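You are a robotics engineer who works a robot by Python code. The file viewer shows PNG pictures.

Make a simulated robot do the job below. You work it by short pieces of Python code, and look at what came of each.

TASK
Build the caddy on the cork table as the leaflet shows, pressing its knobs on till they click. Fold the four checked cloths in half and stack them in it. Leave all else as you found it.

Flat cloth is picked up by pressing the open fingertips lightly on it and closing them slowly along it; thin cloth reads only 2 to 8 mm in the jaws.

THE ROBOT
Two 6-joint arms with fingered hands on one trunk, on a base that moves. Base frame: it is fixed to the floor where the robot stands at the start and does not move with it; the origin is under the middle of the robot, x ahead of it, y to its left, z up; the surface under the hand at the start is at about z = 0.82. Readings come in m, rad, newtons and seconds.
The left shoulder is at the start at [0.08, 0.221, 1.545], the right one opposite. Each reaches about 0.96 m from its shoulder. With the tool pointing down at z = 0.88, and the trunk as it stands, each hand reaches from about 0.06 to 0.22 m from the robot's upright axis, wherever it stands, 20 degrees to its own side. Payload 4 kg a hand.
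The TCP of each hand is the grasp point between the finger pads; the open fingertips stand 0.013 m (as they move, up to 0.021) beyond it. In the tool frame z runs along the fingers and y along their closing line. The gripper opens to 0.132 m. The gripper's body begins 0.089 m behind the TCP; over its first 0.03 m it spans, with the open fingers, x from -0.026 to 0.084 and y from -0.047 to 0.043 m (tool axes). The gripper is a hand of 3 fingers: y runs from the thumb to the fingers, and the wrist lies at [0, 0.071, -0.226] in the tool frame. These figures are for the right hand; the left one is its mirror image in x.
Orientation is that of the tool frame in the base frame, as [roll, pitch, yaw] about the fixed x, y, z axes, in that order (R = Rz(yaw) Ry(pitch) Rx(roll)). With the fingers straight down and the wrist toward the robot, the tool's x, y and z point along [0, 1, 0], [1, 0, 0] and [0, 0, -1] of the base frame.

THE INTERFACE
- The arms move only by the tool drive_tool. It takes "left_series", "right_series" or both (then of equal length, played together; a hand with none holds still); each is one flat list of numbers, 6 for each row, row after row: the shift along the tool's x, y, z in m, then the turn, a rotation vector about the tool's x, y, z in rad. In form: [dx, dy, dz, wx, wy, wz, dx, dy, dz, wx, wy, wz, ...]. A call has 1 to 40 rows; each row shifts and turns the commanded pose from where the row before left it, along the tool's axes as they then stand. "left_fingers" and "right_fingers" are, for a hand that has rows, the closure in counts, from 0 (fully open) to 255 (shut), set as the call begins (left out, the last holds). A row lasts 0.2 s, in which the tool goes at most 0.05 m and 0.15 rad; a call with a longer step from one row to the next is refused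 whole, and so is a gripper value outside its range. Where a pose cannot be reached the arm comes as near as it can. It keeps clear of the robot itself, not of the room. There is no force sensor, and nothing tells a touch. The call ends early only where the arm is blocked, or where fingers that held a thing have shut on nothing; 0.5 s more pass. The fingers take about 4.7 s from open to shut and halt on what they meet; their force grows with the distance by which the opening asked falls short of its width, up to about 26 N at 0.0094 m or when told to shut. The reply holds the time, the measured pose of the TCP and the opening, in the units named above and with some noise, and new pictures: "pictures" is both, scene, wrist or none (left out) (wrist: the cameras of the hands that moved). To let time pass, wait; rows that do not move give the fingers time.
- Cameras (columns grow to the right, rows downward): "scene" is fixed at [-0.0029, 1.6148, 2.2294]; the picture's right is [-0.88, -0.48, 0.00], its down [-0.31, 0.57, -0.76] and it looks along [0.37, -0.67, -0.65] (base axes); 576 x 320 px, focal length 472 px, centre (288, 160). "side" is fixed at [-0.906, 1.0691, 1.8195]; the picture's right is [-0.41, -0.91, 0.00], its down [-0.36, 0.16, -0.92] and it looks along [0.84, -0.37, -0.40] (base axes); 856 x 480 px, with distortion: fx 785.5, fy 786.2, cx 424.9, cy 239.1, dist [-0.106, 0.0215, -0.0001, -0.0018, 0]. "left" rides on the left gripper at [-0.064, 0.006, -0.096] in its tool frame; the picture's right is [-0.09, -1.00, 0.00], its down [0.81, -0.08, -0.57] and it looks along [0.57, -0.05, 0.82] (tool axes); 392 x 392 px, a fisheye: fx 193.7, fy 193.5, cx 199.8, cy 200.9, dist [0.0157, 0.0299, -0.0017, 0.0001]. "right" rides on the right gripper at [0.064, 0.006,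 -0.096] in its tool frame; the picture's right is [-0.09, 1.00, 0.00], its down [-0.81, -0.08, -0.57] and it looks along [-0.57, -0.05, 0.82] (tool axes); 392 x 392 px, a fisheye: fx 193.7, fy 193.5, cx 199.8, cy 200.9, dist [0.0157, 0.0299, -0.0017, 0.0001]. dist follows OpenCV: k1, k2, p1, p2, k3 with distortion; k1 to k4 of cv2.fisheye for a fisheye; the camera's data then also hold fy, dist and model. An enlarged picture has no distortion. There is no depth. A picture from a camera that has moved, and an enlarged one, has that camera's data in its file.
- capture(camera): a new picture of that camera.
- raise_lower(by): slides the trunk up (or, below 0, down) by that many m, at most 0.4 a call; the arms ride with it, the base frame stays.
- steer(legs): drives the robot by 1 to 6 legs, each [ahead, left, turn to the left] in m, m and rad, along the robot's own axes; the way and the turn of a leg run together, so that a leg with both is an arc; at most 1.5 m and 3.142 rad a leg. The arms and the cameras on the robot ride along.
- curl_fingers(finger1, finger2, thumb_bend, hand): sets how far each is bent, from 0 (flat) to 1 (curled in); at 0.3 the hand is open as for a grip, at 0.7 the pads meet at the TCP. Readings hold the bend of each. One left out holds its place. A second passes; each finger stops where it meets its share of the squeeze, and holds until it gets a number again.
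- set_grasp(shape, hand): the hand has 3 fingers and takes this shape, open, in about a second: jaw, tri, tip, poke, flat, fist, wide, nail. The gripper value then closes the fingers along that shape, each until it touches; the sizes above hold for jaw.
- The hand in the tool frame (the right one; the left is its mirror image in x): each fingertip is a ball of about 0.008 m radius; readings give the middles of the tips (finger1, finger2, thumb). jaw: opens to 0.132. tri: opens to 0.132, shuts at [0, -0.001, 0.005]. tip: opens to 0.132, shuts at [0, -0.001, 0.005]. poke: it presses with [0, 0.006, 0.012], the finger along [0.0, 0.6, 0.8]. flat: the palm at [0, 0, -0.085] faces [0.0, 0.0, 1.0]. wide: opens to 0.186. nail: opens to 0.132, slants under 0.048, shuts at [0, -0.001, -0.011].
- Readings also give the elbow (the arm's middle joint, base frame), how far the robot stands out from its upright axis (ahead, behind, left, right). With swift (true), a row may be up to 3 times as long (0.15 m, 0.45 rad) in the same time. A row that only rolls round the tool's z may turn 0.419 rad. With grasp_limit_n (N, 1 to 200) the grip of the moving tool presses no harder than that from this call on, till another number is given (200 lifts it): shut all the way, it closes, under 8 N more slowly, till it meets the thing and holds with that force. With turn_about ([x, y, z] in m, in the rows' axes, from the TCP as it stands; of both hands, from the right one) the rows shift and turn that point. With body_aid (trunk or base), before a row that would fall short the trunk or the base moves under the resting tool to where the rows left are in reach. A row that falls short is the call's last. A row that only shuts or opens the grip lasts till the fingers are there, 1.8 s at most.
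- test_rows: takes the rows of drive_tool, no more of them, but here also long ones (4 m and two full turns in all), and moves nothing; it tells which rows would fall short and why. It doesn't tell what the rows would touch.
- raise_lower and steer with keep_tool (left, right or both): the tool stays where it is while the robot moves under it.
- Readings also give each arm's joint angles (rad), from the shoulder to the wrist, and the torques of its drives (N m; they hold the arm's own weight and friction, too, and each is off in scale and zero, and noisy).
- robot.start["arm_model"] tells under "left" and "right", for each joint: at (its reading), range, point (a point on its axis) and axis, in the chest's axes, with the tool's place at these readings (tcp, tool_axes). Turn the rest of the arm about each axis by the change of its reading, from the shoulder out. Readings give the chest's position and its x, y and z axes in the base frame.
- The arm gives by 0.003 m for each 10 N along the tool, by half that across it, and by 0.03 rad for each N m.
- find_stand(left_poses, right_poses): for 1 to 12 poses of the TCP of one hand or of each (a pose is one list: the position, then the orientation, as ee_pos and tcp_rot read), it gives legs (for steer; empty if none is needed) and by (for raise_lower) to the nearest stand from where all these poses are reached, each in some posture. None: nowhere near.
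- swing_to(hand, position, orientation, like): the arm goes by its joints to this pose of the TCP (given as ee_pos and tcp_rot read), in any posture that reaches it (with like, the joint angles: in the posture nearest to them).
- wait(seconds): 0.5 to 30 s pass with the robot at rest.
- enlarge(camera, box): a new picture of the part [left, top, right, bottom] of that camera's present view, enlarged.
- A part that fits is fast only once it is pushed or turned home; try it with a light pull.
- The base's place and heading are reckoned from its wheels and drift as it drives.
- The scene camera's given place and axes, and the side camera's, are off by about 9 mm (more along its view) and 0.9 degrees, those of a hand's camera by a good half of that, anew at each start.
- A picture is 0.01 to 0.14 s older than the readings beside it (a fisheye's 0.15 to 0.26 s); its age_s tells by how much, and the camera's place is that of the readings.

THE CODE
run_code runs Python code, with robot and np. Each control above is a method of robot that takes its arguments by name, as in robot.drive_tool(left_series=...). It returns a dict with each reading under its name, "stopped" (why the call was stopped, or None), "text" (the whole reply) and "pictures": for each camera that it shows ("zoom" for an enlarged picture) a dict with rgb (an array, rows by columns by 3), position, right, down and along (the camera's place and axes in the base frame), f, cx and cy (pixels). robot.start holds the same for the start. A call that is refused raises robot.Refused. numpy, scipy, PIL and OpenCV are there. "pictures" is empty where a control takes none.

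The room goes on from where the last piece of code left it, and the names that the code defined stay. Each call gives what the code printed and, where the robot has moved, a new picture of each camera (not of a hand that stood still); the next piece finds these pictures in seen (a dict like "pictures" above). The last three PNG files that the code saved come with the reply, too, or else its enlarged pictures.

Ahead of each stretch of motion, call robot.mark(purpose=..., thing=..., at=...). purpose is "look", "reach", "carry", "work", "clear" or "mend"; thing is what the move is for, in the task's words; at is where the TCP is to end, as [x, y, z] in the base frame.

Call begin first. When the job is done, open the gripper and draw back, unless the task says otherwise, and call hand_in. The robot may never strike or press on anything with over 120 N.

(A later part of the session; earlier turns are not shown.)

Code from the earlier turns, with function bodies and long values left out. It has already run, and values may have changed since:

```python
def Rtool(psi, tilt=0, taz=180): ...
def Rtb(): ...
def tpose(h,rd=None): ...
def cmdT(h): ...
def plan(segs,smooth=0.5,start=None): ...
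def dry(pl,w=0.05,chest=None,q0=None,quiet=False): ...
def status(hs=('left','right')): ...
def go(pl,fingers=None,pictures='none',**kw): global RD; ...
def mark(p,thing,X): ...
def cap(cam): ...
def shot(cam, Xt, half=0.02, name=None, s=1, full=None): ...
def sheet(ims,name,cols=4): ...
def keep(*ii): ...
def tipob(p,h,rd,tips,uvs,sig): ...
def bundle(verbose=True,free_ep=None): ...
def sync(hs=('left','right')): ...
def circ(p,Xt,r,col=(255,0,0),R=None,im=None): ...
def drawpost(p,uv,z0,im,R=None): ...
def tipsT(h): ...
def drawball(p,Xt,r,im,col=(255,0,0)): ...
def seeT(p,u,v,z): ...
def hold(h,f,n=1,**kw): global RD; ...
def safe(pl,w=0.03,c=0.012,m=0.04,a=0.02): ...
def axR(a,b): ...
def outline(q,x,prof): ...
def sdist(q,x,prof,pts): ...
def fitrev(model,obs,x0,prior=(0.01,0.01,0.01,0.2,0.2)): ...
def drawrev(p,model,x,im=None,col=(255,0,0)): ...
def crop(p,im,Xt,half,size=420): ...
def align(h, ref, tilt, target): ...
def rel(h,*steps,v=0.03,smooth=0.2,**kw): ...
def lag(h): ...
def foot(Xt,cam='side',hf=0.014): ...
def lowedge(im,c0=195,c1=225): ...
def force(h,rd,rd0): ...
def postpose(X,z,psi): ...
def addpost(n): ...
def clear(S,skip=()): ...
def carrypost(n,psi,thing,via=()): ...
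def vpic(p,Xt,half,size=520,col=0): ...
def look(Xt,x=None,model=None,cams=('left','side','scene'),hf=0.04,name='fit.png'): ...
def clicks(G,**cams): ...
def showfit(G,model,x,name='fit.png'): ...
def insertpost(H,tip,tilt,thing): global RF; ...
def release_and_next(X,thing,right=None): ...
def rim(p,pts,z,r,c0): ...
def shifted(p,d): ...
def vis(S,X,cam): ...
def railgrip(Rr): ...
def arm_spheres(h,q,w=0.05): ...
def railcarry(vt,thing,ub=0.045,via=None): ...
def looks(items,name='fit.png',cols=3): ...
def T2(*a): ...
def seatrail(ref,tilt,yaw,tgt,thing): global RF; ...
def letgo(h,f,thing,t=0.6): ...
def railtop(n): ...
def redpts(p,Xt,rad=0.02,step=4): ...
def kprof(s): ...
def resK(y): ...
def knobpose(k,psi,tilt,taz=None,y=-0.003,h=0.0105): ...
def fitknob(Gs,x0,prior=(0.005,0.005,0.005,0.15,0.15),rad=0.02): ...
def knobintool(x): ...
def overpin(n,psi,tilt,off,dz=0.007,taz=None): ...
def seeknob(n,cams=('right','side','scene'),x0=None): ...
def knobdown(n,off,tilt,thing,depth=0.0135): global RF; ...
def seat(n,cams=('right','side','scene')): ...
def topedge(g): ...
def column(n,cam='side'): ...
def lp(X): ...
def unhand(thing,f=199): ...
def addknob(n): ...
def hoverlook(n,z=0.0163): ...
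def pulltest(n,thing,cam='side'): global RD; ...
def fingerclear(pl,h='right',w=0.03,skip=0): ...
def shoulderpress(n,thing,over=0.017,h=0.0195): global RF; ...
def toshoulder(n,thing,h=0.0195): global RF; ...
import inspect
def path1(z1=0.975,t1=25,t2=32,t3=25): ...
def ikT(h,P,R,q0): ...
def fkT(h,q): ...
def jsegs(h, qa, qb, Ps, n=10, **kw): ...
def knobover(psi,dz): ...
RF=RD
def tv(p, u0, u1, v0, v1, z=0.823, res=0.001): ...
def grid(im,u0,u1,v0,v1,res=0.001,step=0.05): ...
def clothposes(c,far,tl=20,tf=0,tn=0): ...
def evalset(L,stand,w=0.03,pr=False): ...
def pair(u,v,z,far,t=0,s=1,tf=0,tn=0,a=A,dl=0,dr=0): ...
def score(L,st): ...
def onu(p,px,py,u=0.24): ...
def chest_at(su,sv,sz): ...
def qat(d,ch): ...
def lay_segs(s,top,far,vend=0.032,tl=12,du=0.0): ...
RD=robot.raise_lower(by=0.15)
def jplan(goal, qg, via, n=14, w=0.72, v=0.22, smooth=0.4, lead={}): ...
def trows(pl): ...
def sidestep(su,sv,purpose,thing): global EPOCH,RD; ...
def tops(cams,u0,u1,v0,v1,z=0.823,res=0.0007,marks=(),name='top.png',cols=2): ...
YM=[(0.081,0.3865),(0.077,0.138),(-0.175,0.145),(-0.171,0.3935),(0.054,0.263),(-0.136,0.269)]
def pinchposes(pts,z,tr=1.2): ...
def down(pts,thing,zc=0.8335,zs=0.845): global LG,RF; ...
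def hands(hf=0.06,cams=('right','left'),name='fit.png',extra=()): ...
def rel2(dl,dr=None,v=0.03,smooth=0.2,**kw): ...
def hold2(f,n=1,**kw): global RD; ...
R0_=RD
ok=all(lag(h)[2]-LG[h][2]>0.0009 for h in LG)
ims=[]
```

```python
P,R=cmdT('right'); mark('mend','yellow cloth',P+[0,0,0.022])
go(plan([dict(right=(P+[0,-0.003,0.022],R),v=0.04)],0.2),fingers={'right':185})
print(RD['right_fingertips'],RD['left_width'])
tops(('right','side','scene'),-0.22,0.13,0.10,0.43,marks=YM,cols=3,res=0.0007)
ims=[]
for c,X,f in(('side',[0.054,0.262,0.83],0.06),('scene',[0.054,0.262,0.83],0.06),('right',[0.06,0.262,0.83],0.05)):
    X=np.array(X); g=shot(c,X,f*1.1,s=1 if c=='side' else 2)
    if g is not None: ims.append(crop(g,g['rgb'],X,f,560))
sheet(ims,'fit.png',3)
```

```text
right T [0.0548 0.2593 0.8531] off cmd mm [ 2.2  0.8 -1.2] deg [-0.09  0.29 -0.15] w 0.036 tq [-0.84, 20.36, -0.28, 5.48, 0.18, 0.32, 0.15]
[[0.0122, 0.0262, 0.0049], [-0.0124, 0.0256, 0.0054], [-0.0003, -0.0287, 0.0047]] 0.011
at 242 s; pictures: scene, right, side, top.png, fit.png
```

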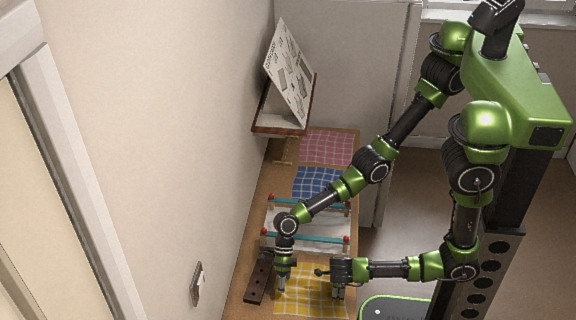

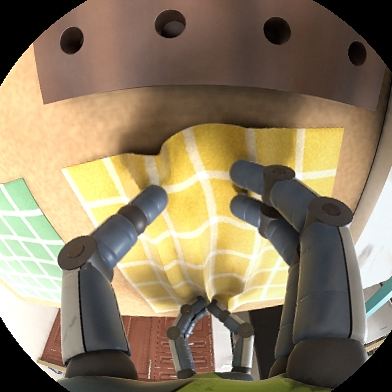

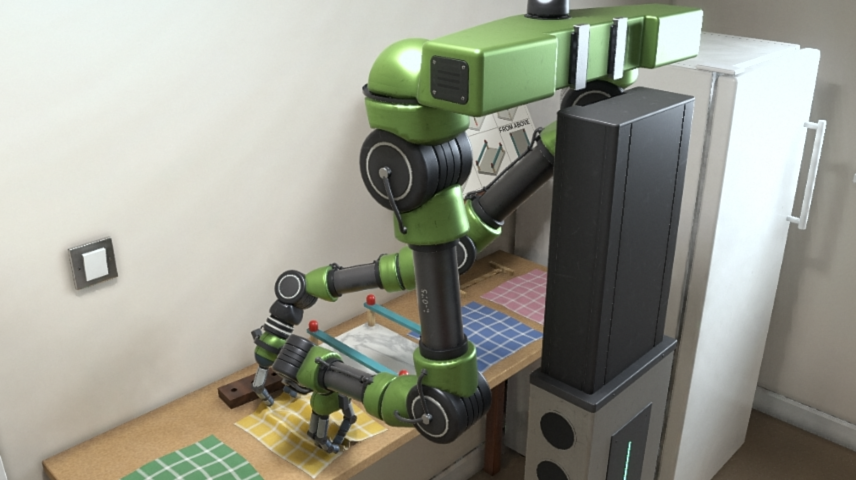

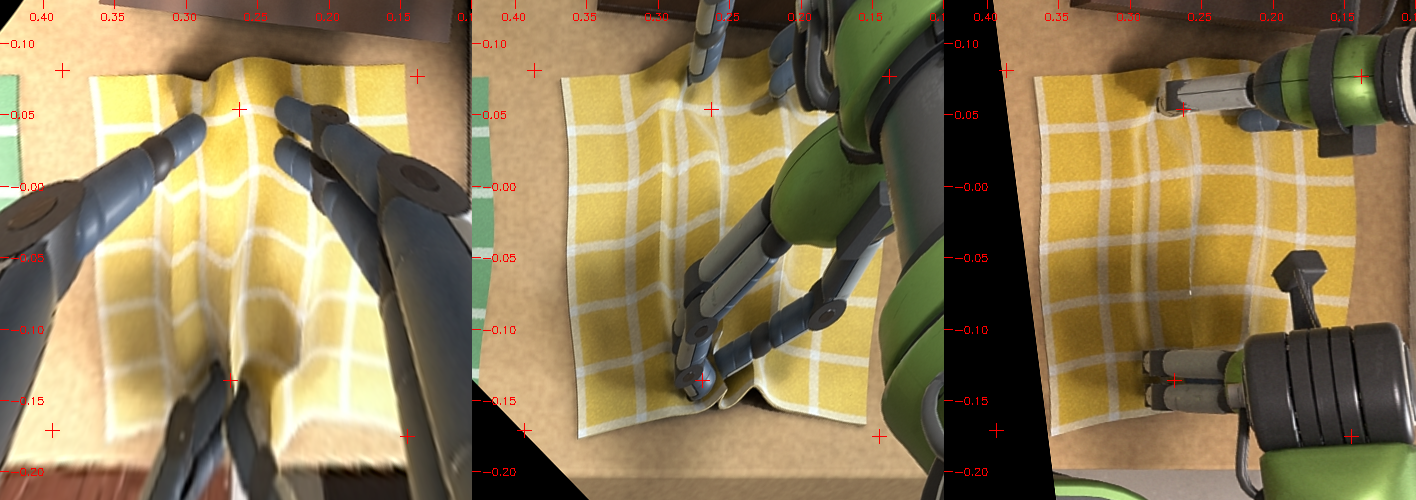

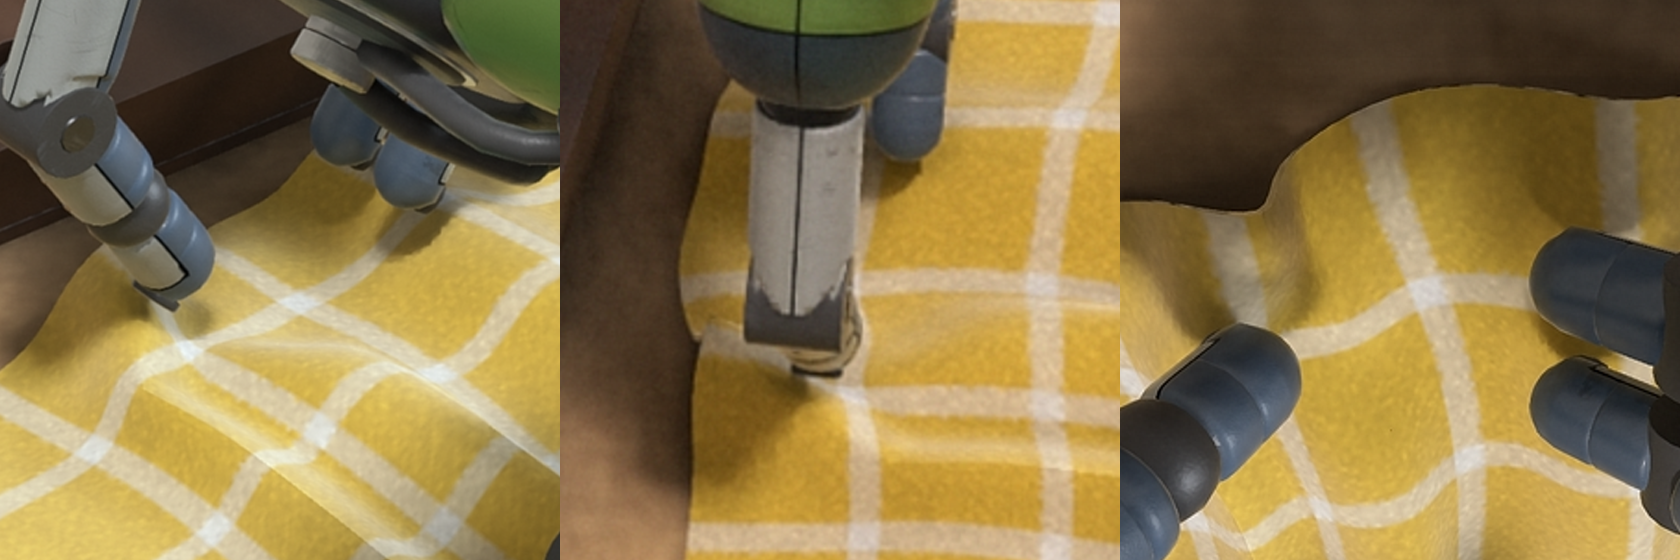

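```python
R1=RD; P,R=cmdT('right'); Pt=np.array([0.054-0.0025,0.258-0.003,0.8295]); mark('mend','yellow cloth',Pt)
go(plan([dict(right=(np.r_[Pt[:2],0.85],R),t=0.5),dict(right=(Pt,R),v=0.03)],0.2),fingers={'right':160})
print(force('right',RD,R1),np.round(tipsT('right'),4))
g0=shot('right',np.array([0.056,0.258,0.83]),0.06,s=2); i0=crop(g0,g0['rgb'],np.array([0.056,0.258,0.83]),0.055,560)
hold('right',215,grasp_limit_n=7); print(force('right',RD,R1))
ims=[i0]
for c,X,f in(('right',[0.056,0.258,0.83],0.055),('side',[0.054,0.262,0.83],0.06)):
    X=np.array(X); g=shot(c,X,f*1.1,s=1 if c=='side' else 2); ims.append(crop(g,g['rgb'],X,f,560))
sheet(ims,'fit.png',3)
```

```text
right T [0.0537 0.2577 0.8348] off cmd mm [2.2 2.7 5.3] deg [ 0.59  0.17 -0.03] w 0.0486 tq [0.39, 15.13, -0.35, 2.04, -0.75, 0.91, -0.23]
[8.6 9.9] [[0.0655 0.2243 0.8297]
 [0.0416 0.2242 0.8301]
 [0.0546 0.2895 0.8305]]
right T [0.0547 0.2599 0.8338] off cmd mm [3.2 4.9 4.3] deg [ 0.71  0.11 -0.15] w 0.0316 tq [1.45, 14.43, -0.37, 0.43, -1.44, 0.07, 0.07]
[[0.0122, 0.0182, 0.0038], [-0.0124, 0.0176, 0.0034], [0.0005, -0.0228, 0.0031]] [0.64, 0.64, 0.6] 245.5
[ 9.7 14.6]
at 245 s; pictures: scene, right, side, fit.png
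```

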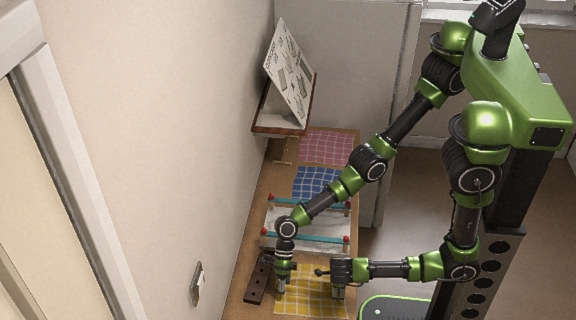

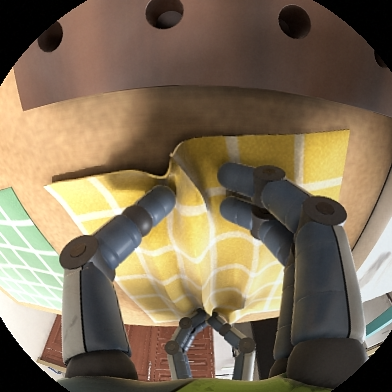

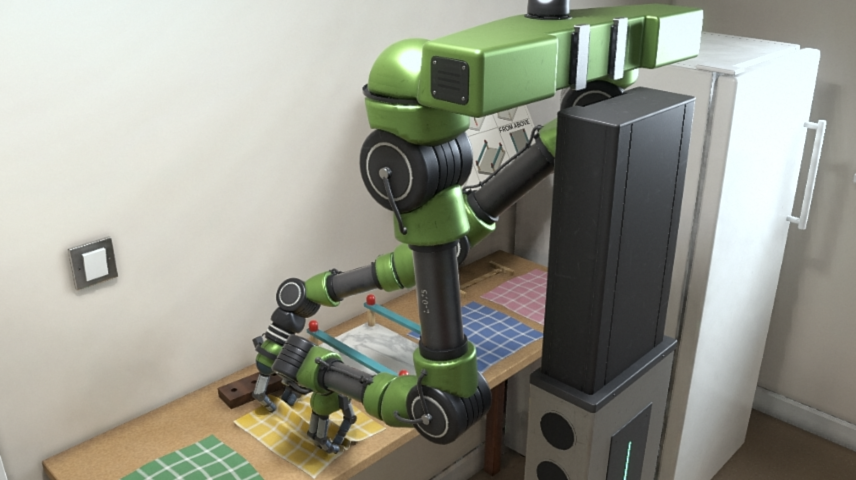

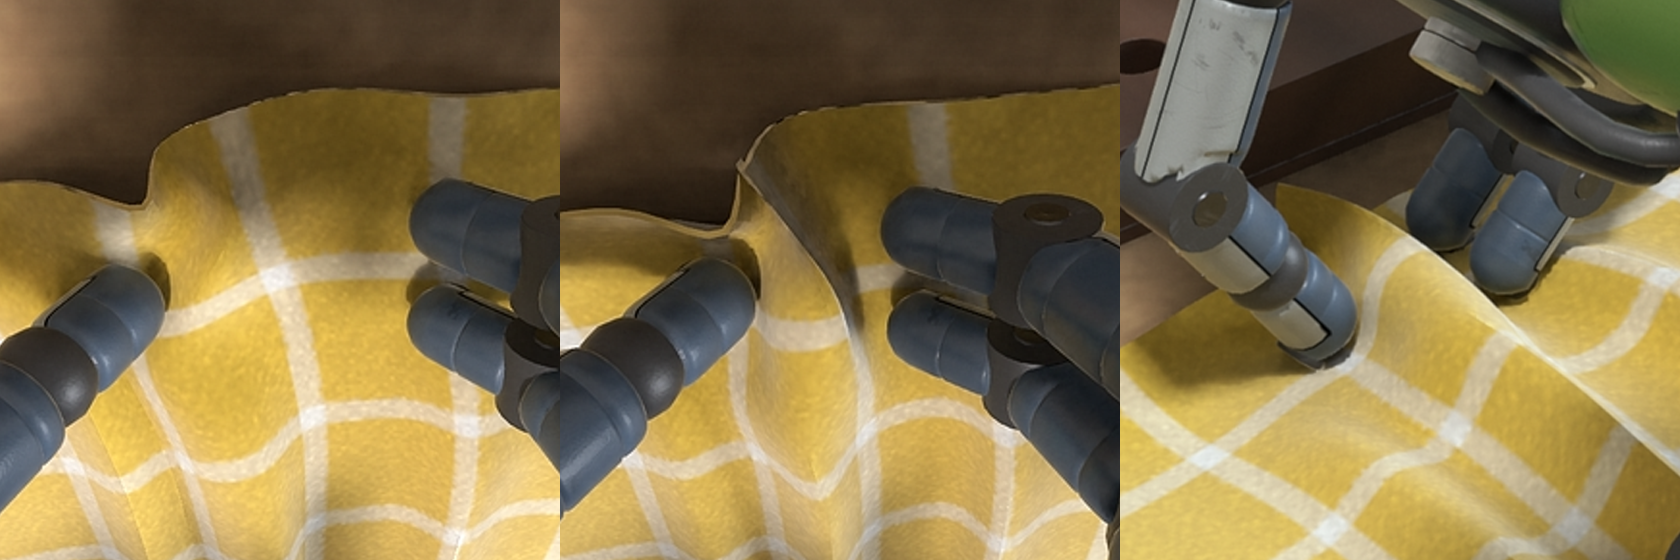

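```python
mark('work','yellow cloth (pinch)',cmdT('right')[0])
hold('right',255,grasp_limit_n=12); print(force('right',RD,R1))
ims=[]
for c,X,f in(('right',[0.056,0.258,0.83],0.055),('side',[0.054,0.262,0.83],0.06),('side',[-0.14,0.265,0.83],0.06)):
    X=np.array(X); g=shot(c,X,f*1.1,s=1 if c=='side' else 2); ims.append(crop(g,g['rgb'],X,f,560))
sheet(ims,'fit.png',3)
```

```text
right T [0.0548 0.2548 0.8319] off cmd mm [ 3.3 -0.2  2.4] deg [-0.09  0.23 -0.26] w 0.0188 tq [-3.03, 17.96, -0.29, 3.44, 0.61, 0.33, 0.19]
[[0.0119, 0.0113, 0.0026], [-0.0117, 0.0112, 0.0031], [0.0001, -0.0083, -0.0003]] [0.69, 0.69, 0.66] 246.3
[4.  5.9]
at 247 s; pictures: scene, right, side, fit.png
```

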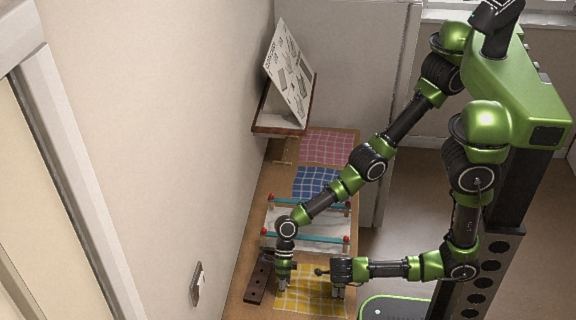

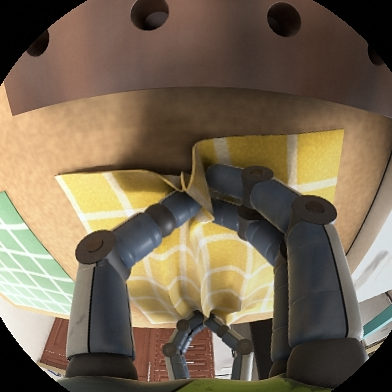

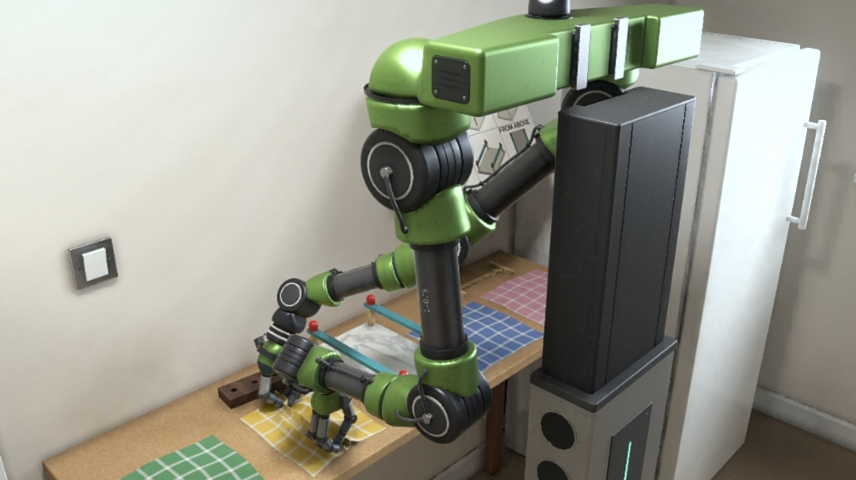

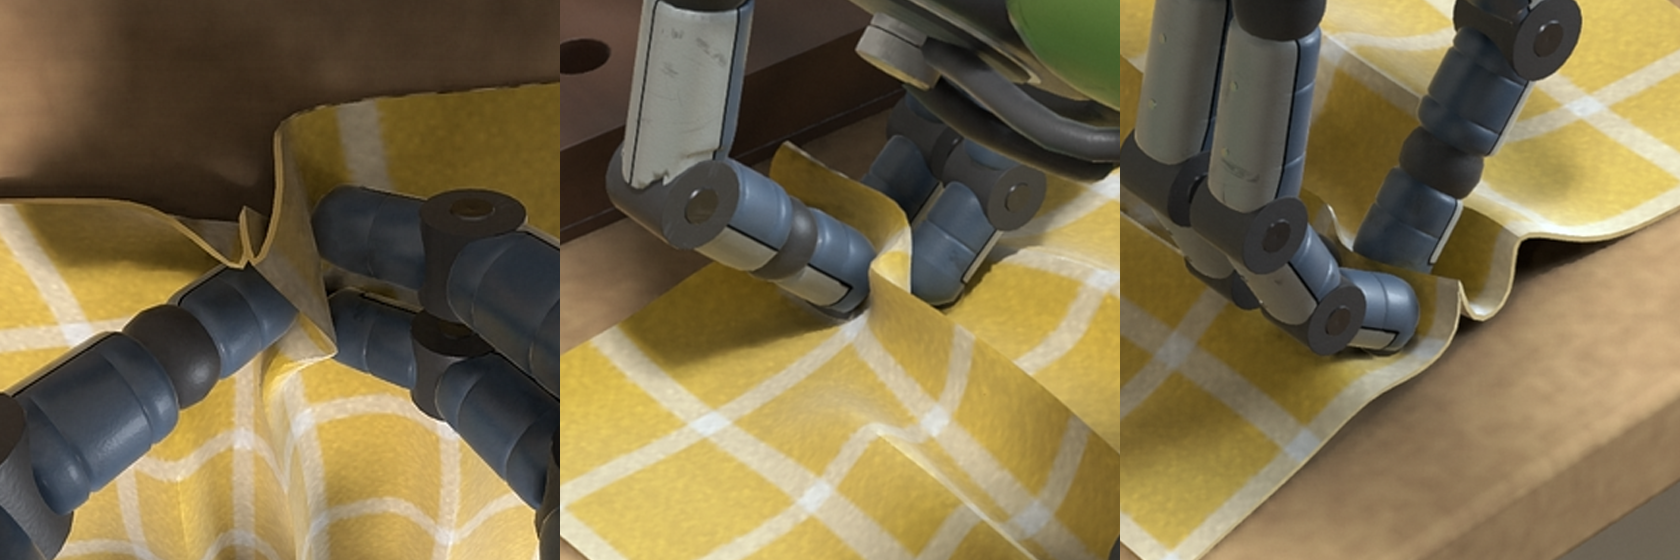

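```python
P,R=cmdT('left'); mark('mend','yellow cloth',P+[0,0,0.022])
go(plan([dict(left=(P+[0,0,0.003],R),t=0.3),dict(left=(P+[0,-0.004,0.024],R),t=0.8)],0.2),fingers={'left':165})
print(RD['left_fingertips'],RD['right_width'])
tops(('left','side','scene'),-0.22,0.13,0.10,0.43,marks=YM,cols=3,res=0.0007)
ims=[]
for c,X,f in(('side',[-0.14,0.262,0.83],0.06),('scene',[-0.14,0.262,0.83],0.06),('left',[-0.13,0.262,0.83],0.05)):
    X=np.array(X); g=shot(c,X,f*1.1,s=1 if c=='side' else 2)
    if g is not None: ims.append(crop(g,g['rgb'],X,f,560))
sheet(ims,'fit.png',3)
```

```text
left T [-0.1351  0.2634  0.8563] off cmd mm [-0.1 -1.8  1.3] deg [-0.09  0.17  0.06] w 0.0468 tq [0.05, 3.68, -0.45, 6.0, 0.51, 0.03, 0.11]
[[-0.0114, 0.0319, 0.0051], [0.0117, 0.0309, 0.0051], [-0.0012, -0.0323, 0.0042]] 0.009
at 250 s; pictures: scene, right, left, side, top.png, fit.png
```

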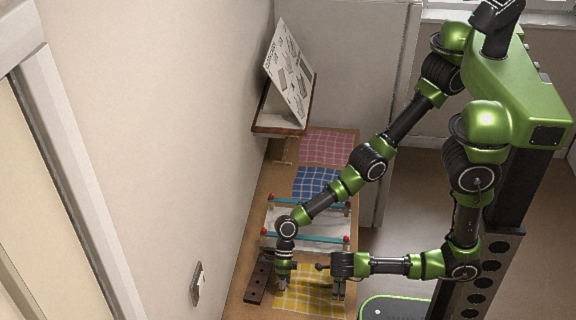

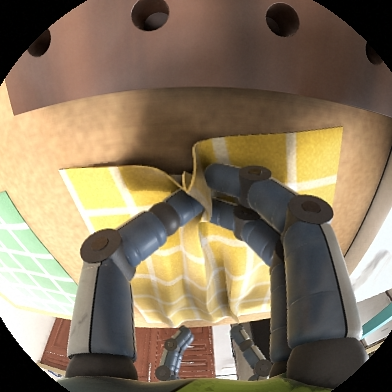

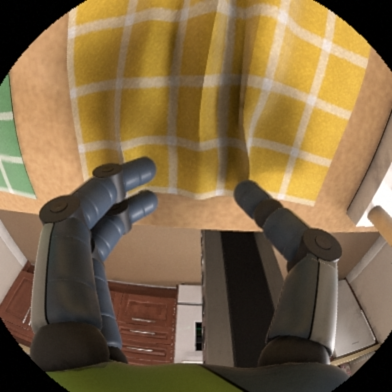

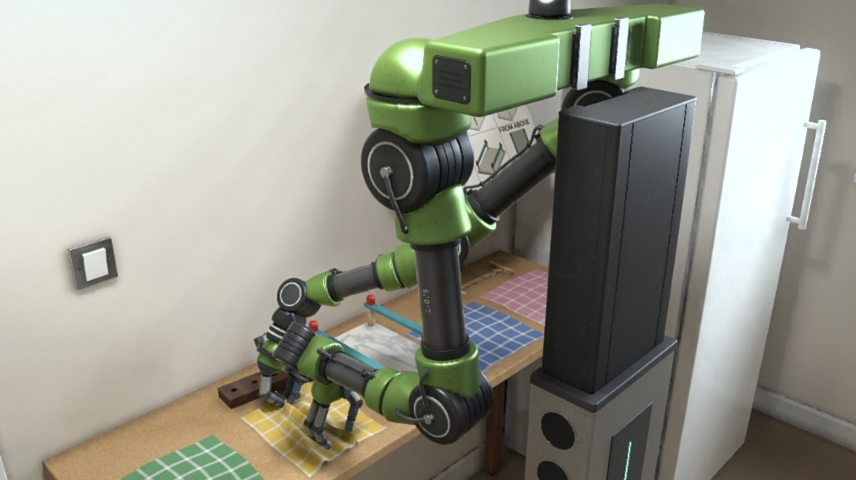

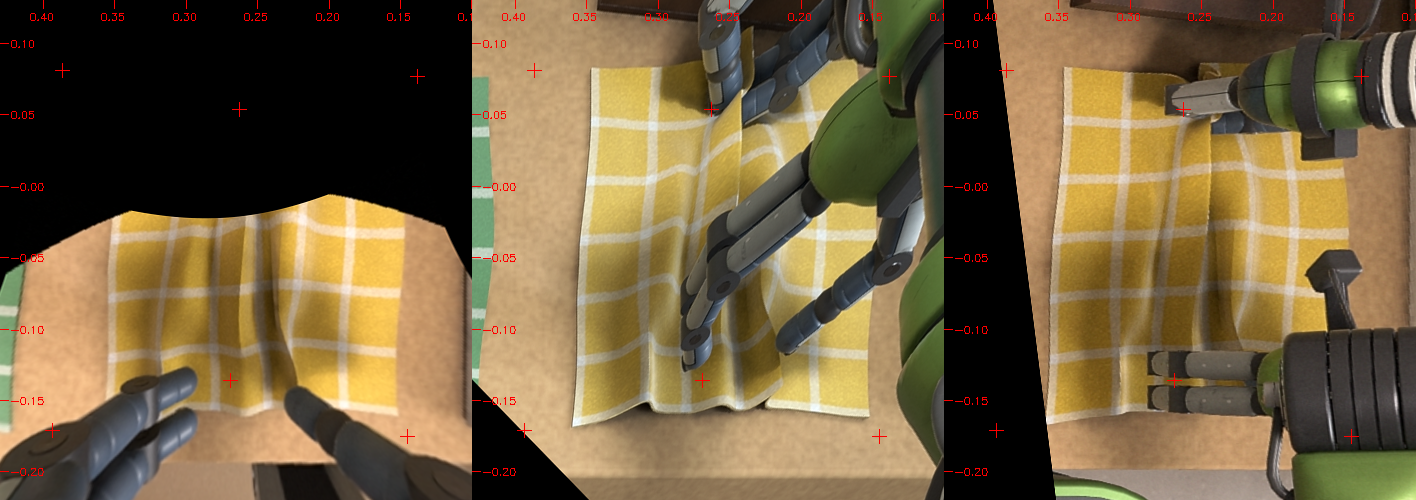

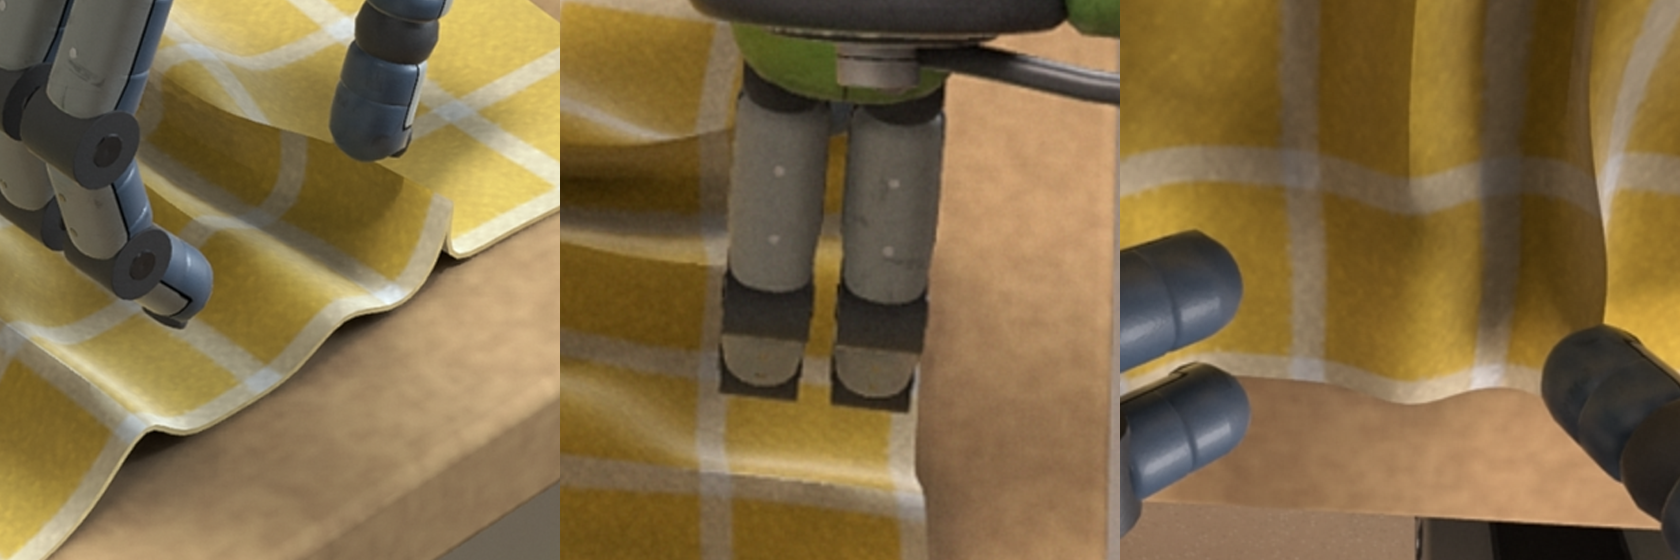

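```python
R2=RD; P,R=cmdT('left'); Pt=np.array([-0.128,0.2535+0.002,0.8295]); mark('mend','yellow cloth',Pt)
go(plan([dict(left=(np.r_[Pt[:2],0.852],R),t=0.9),dict(left=(Pt,R),v=0.03)],0.2),fingers={'left':212})
print(force('left',RD,R2),np.round(tipsT('left'),4))
def crops(L,size=560):
    ims=[]
    for c,X,f in L:
        X=np.array(X,float); g=shot(c,X,f*1.1,s=1 if c=='side' else 2)
        if g is not None: ims.append(crop(g,g['rgb'],X,f,size))
    return ims
LL=(('side',[-0.135,0.255,0.83],0.06),('left',[-0.125,0.255,0.83],0.05),('right',[-0.125,0.255,0.835],0.06))
sheet(crops(LL),'fit.png',3)
```

```text
left T [-0.128   0.253   0.8348] off cmd mm [ 0.  -2.5  5.3] deg [-0.09  0.29  0.06] w 0.0236 tq [0.46, 3.01, -1.08, 3.3, -0.16, 0.6, -0.1]
[2.4 8. ] [[-0.1166  0.2719  0.8287]
 [-0.1402  0.2721  0.8296]
 [-0.1276  0.2317  0.831 ]]
at 253 s; pictures: scene, left, side, fit.png
```

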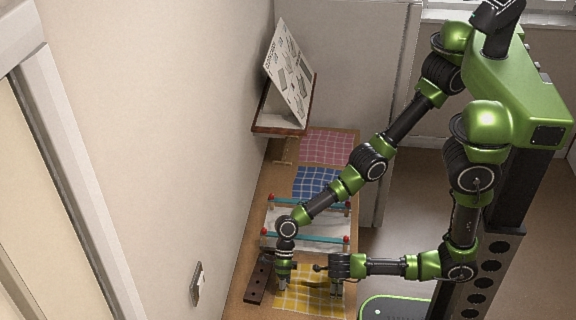

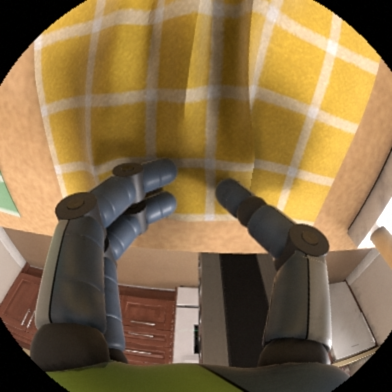

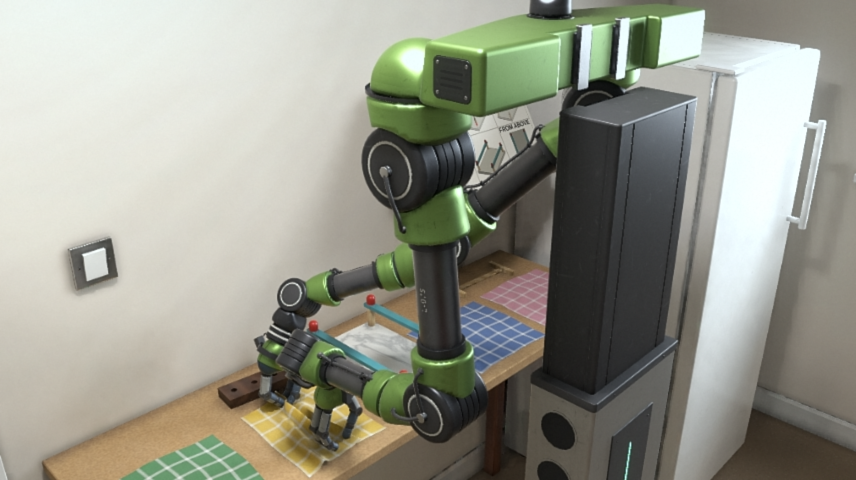

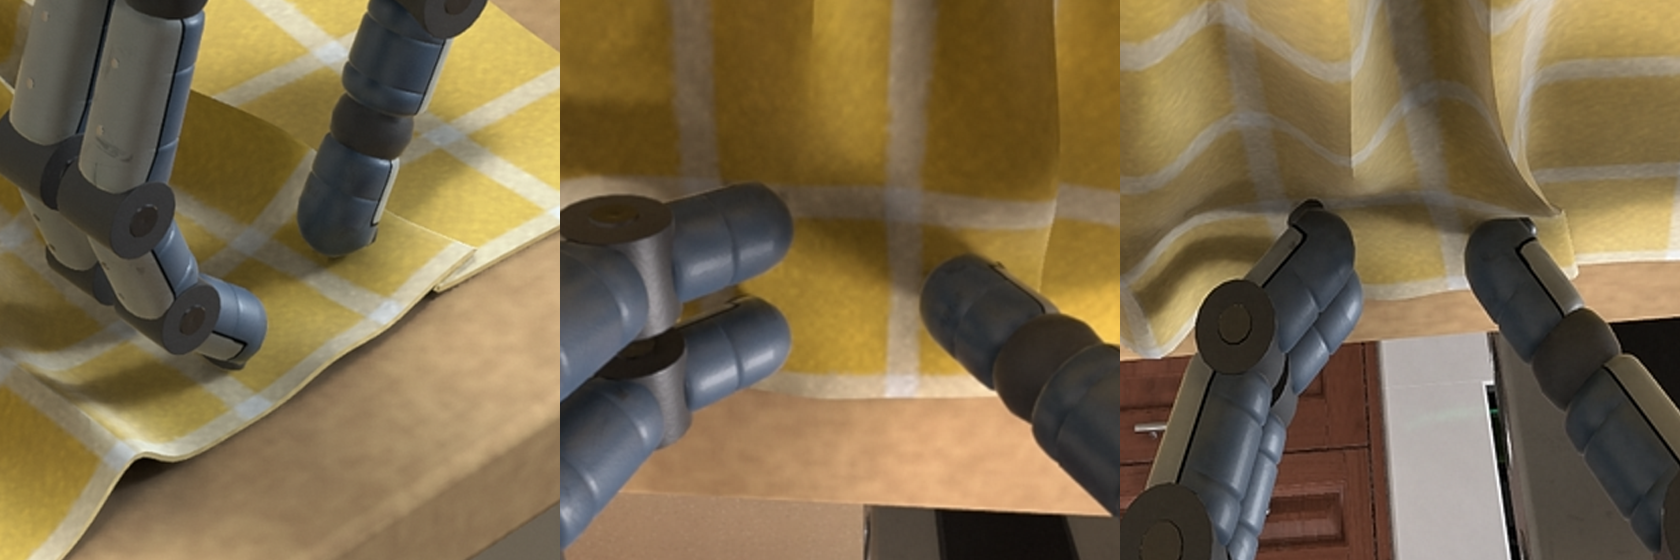

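```python
mark('work','yellow cloth (pinch)',cmdT('left')[0])
hold('left',255,n=2,grasp_limit_n=12)
sheet(crops(LL),'fit.png',3)
```

```text
left T [-0.1271  0.2544  0.833 ] off cmd mm [ 0.9 -1.1  3.5] deg [0.09 0.17 0.06] w 0.0116 tq [-0.21, 2.86, -0.51, 4.19, 1.18, 0.07, 0.14]
[[-0.0126, 0.0079, 0.0027], [0.0122, 0.0086, 0.0036], [0.0007, -0.0064, 0.0]] [0.71, 0.7, 0.68] 254.9
at 255 s; pictures: scene, left, side, fit.png
```

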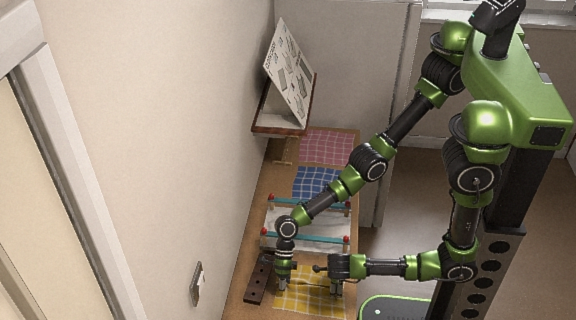

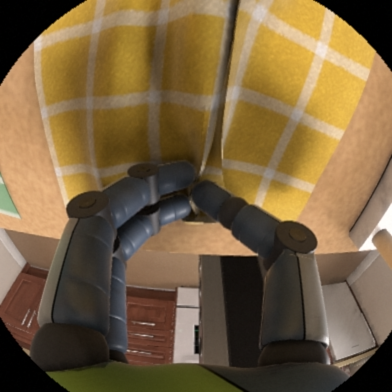

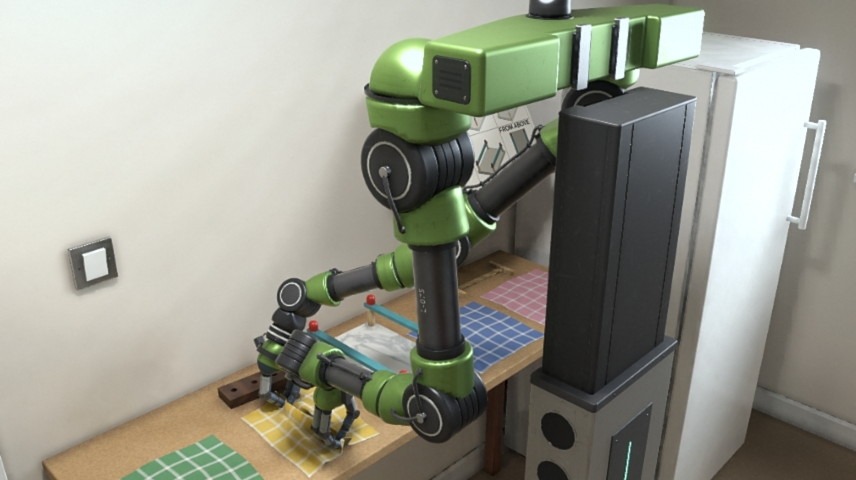

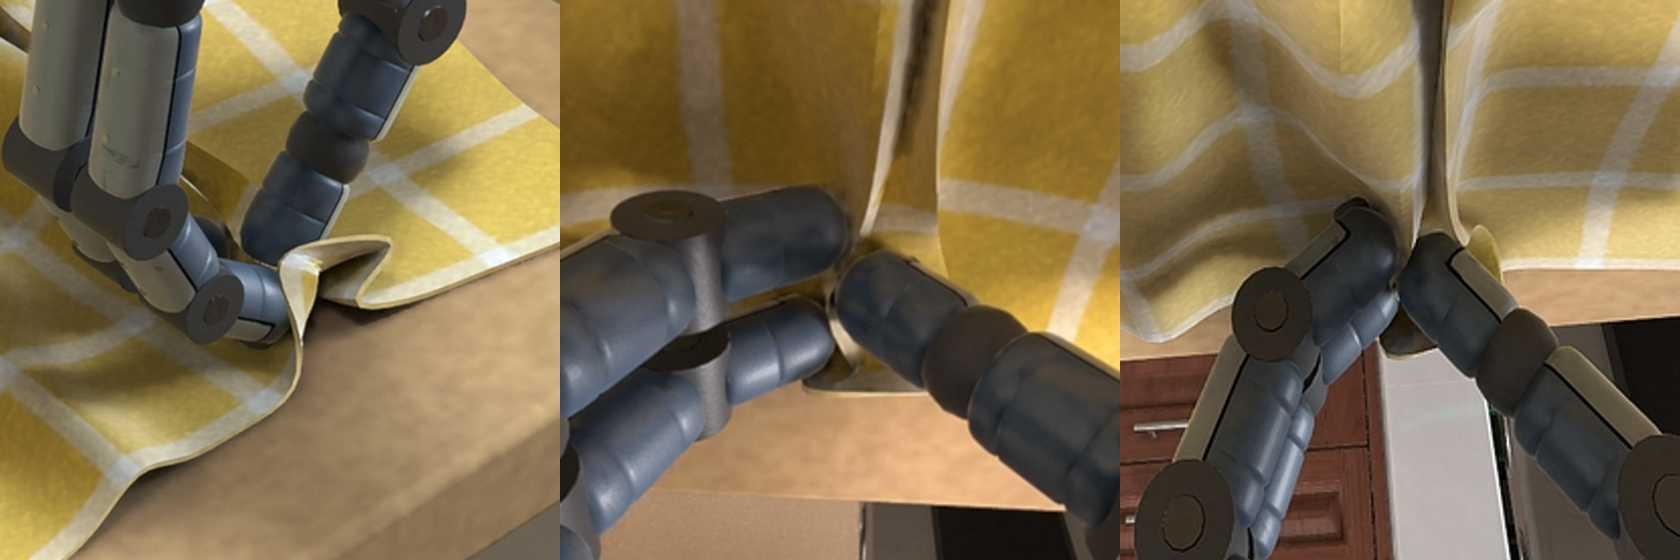

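```python
Pl,Rl=cmdT('left'); Pr,Rr=cmdT('right'); mark('work','yellow cloth (fold)',[Pr[0],0.25,0.957])
pl=plan([dict(left=(Pl+[0,0,0.025],Rl),right=(Pr+[0,0,0.025],Rr),v=0.04),dict(left=([Pl[0],0.252,0.957],Rl),right=([Pr[0]+0.002,0.25,0.957],Rtool(-90)),v=0.08)],0.4)
if safe(pl,0.01): go(pl)
print(RD['left_fingertips'],RD['right_fingertips'])
sheet(crops((('side',[-0.04,0.25,0.9],0.16),('scene',[-0.04,0.25,0.9],0.16)),780),'fit.png',2)
```

```text
left rows 12 margin (0.17, 'j', 6, 12) clear (0.085, 'table', 18, 0) err 0 dq 0.05 end [ 0.05 -0.23  2.1   0.73 -1.83  1.73]
right rows 12 margin (0.41, 'j', 4, 0) clear (0.031, 'holder', 1, 0) err 0 dq 0.08 end [-0.59  0.52  1.15  0.59 -1.29  2.1 ]
between arms (0.043, 22, 21, 0)
left T [-0.1272  0.251   0.9575] off cmd mm [ 0.8 -1.   0.5] deg [-0.21  0.29  0.06] w 0.006 tq [-0.72, 3.28, -0.55, 6.27, 0.62, -0.05, 0.24]
right T [0.0559 0.2515 0.9568] off cmd mm [ 2.4  1.5 -0.2] deg [-0.32  0.29 -0.15] w 0.0058 tq [-0.92, 20.29, -0.34, 6.14, 0.22, 0.63, 0.07]
[[-0.0126, 0.0079, 0.0027], [0.0118, 0.0065, 0.0043], [-0.0003, -0.0068, 0.0008]] [[0.0119, 0.0081, 0.0039], [-0.0123, 0.0071, 0.0041], [0.0003, -0.006, 0.0009]]
at 259 s; pictures: scene, right, left, side, fit.png
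```

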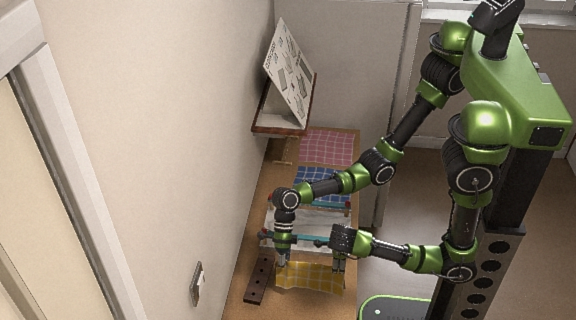

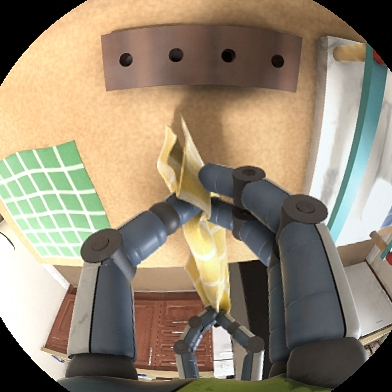

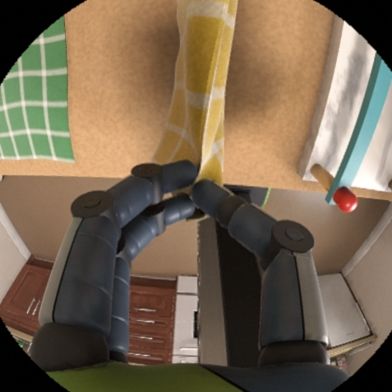

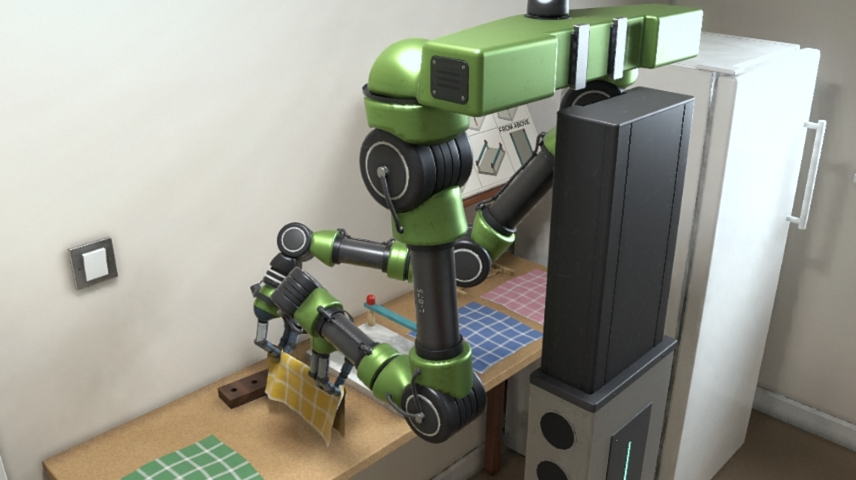

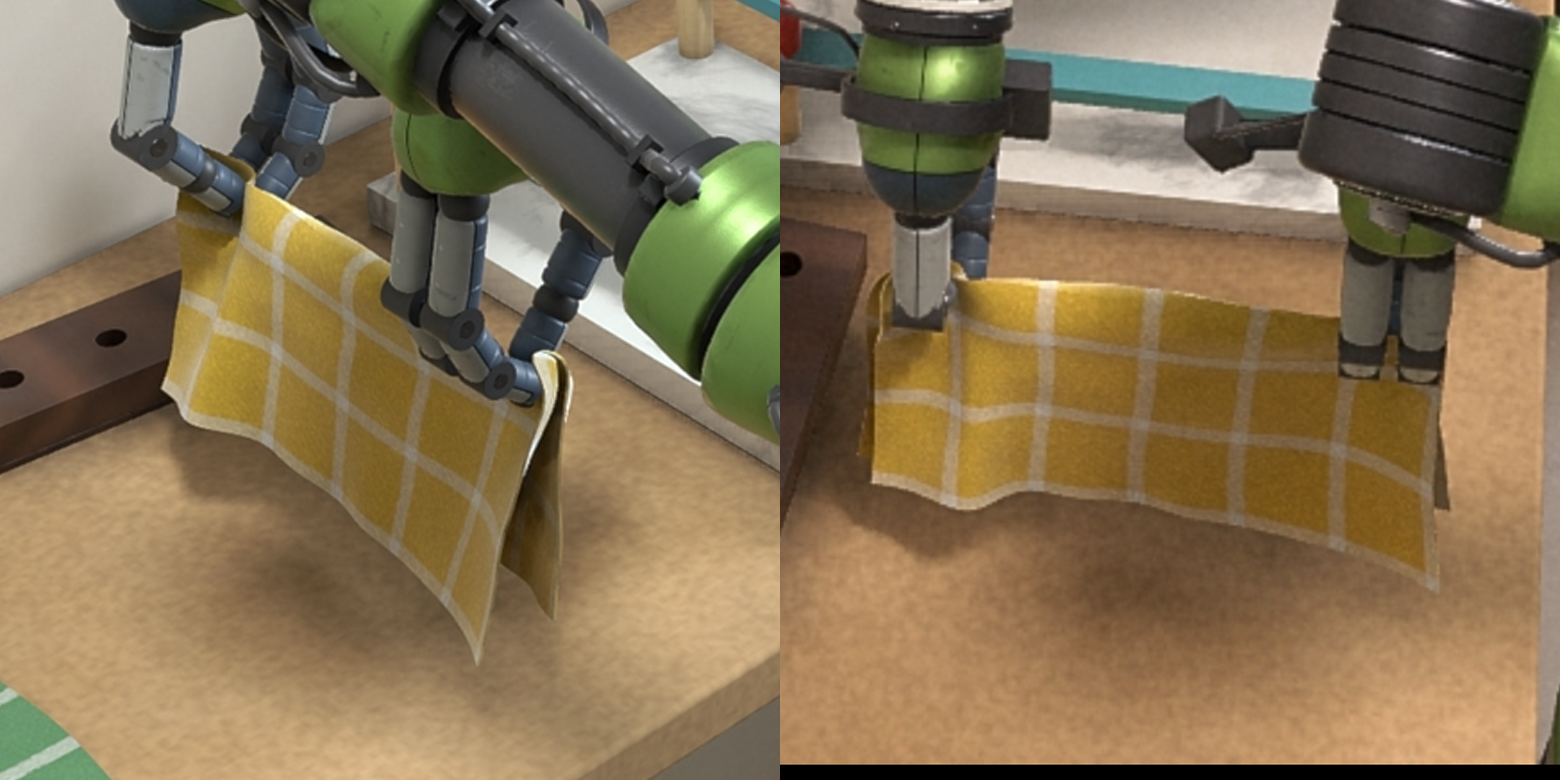

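```python
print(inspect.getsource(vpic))
X=np.array([-0.04,0.25,0.9]); G={}
for i,c in enumerate(('side','scene')):
    g=shot(c,X,0.176,s=1 if c=='side' else 2); G[c]=vpic(g,X,0.16,780,i)
for nm,a,b in(('near L',(478,665),(1438,590)),('near R',(555,618),(1449,510)),('far L',(162,388),(873,482))):
    print(nm,T2(('side',*a),('scene',*b)))
print(tpose('left')[0],tpose('right')[0])
```

```text
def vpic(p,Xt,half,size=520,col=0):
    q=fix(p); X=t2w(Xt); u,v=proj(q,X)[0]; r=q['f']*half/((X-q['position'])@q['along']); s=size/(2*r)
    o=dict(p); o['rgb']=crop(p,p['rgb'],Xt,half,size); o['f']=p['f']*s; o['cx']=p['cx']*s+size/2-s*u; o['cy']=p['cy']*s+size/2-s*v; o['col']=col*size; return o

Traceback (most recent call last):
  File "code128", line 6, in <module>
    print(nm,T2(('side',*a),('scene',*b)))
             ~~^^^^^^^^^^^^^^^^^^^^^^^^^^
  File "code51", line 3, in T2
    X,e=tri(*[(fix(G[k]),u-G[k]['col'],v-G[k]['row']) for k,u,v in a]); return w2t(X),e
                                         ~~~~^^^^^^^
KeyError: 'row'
at 259 s; pictures: 822_zoom.png, 824_zoom.png
```

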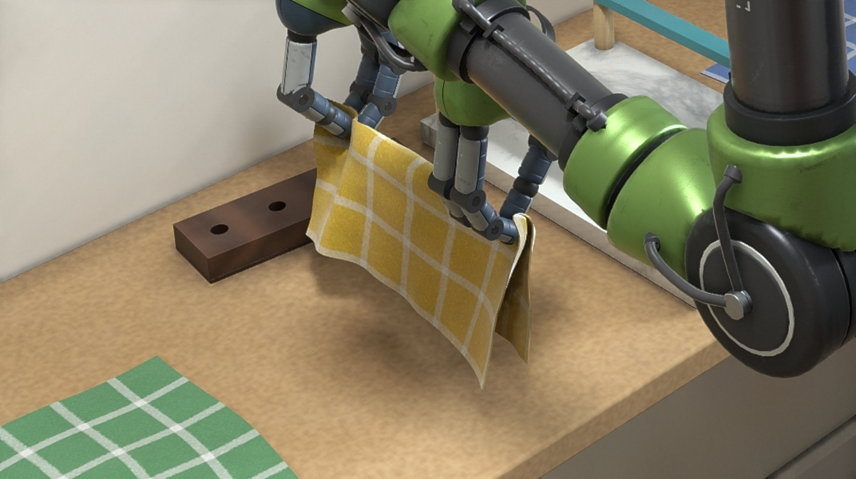

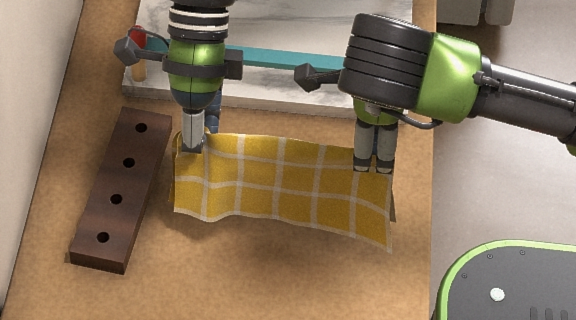

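```python
for c in G: G[c]['row']=0
for nm,a,b in(('near L',(478,665),(1438,590)),('near R',(555,618),(1449,510)),('far L',(162,388),(873,482))):
    print(nm,T2(('side',*a),('scene',*b)))
print(tpose('left')[0],tpose('right')[0])
def pr(u,v,z,t,s,far):
    # the pair as it now holds the cloth: u is the middle between the two hands
    a=abs(cmdT('left')[0][0]-cmdT('right')[0][0])/2; d=pair(u,v,z,far,t,s,a=a)
    return {h:(d[h][0]-lag(h)*[1,1,0],d[h][1]) for h in d}
def lay(s,top,far,du,vend=0.03,tl=12):
    return [dict(pr(du,s*0.09,0.975,0,s,far),v=0.1),dict(pr(du,s*0.035,0.945+0.3*(top-0.8436),5,s,far),v=0.07),
            dict(pr(du,-s*0.006,top+0.058,10,s,far),v=0.055),dict(pr(du,-s*vend,top+0.032,tl,s,far),v=0.035)]
sg=[dict(pr(0.0,0.17,0.975,0,1,'right'),v=0.1)]+lay(1,0.8436,'right',0.0)
pl=plan(sg,0.4); dry(pl,0.006); fingerclear(pl,'left',0.02); fingerclear(pl,'right',0.02); trows(pl)
```

```text
near L (array([-0.1547,  0.3001,  0.8533]), [0.0005, 0.0005])
near R (array([-0.1576,  0.2635,  0.8567]), [0.0003, 0.0003])
far L (array([0.0794, 0.2819, 0.8597]), [0.0004, 0.0004])
[-0.1272  0.251   0.9575] [0.0559 0.2515 0.9568]
left rows 26 margin (0.17, 'j', 6, 0) clear (0.059, 'postH4', 19, 26) err 0 dq 0.06 end [-0.6   0.03  1.55  0.81 -1.11  1.98]
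right rows 26 margin (0.43, 'j', 6, 12) clear (0.058, 'postH1', 22, 26) err 0 dq 0.03 end [-0.16  0.36  1.2   0.48 -1.49  1.7 ]
between arms (0.035, 20, 49, 14)
fingers to caddy (0.007, 'railR', 26)
fingers to caddy (0.007, 'railR', 26)
every row is in reach
left fingertips at the last pose, as now bent (base frame): [[0.475, 0.471, 0.873], [0.453, 0.461, 0.872], [0.468, 0.455, 0.877]]
right fingertips at the last pose, as now bent (base frame): [[0.648, 0.525, 0.873], [0.625, 0.517, 0.873], [0.631, 0.534, 0.873]]
at 259 s; pictures: scene, side
```

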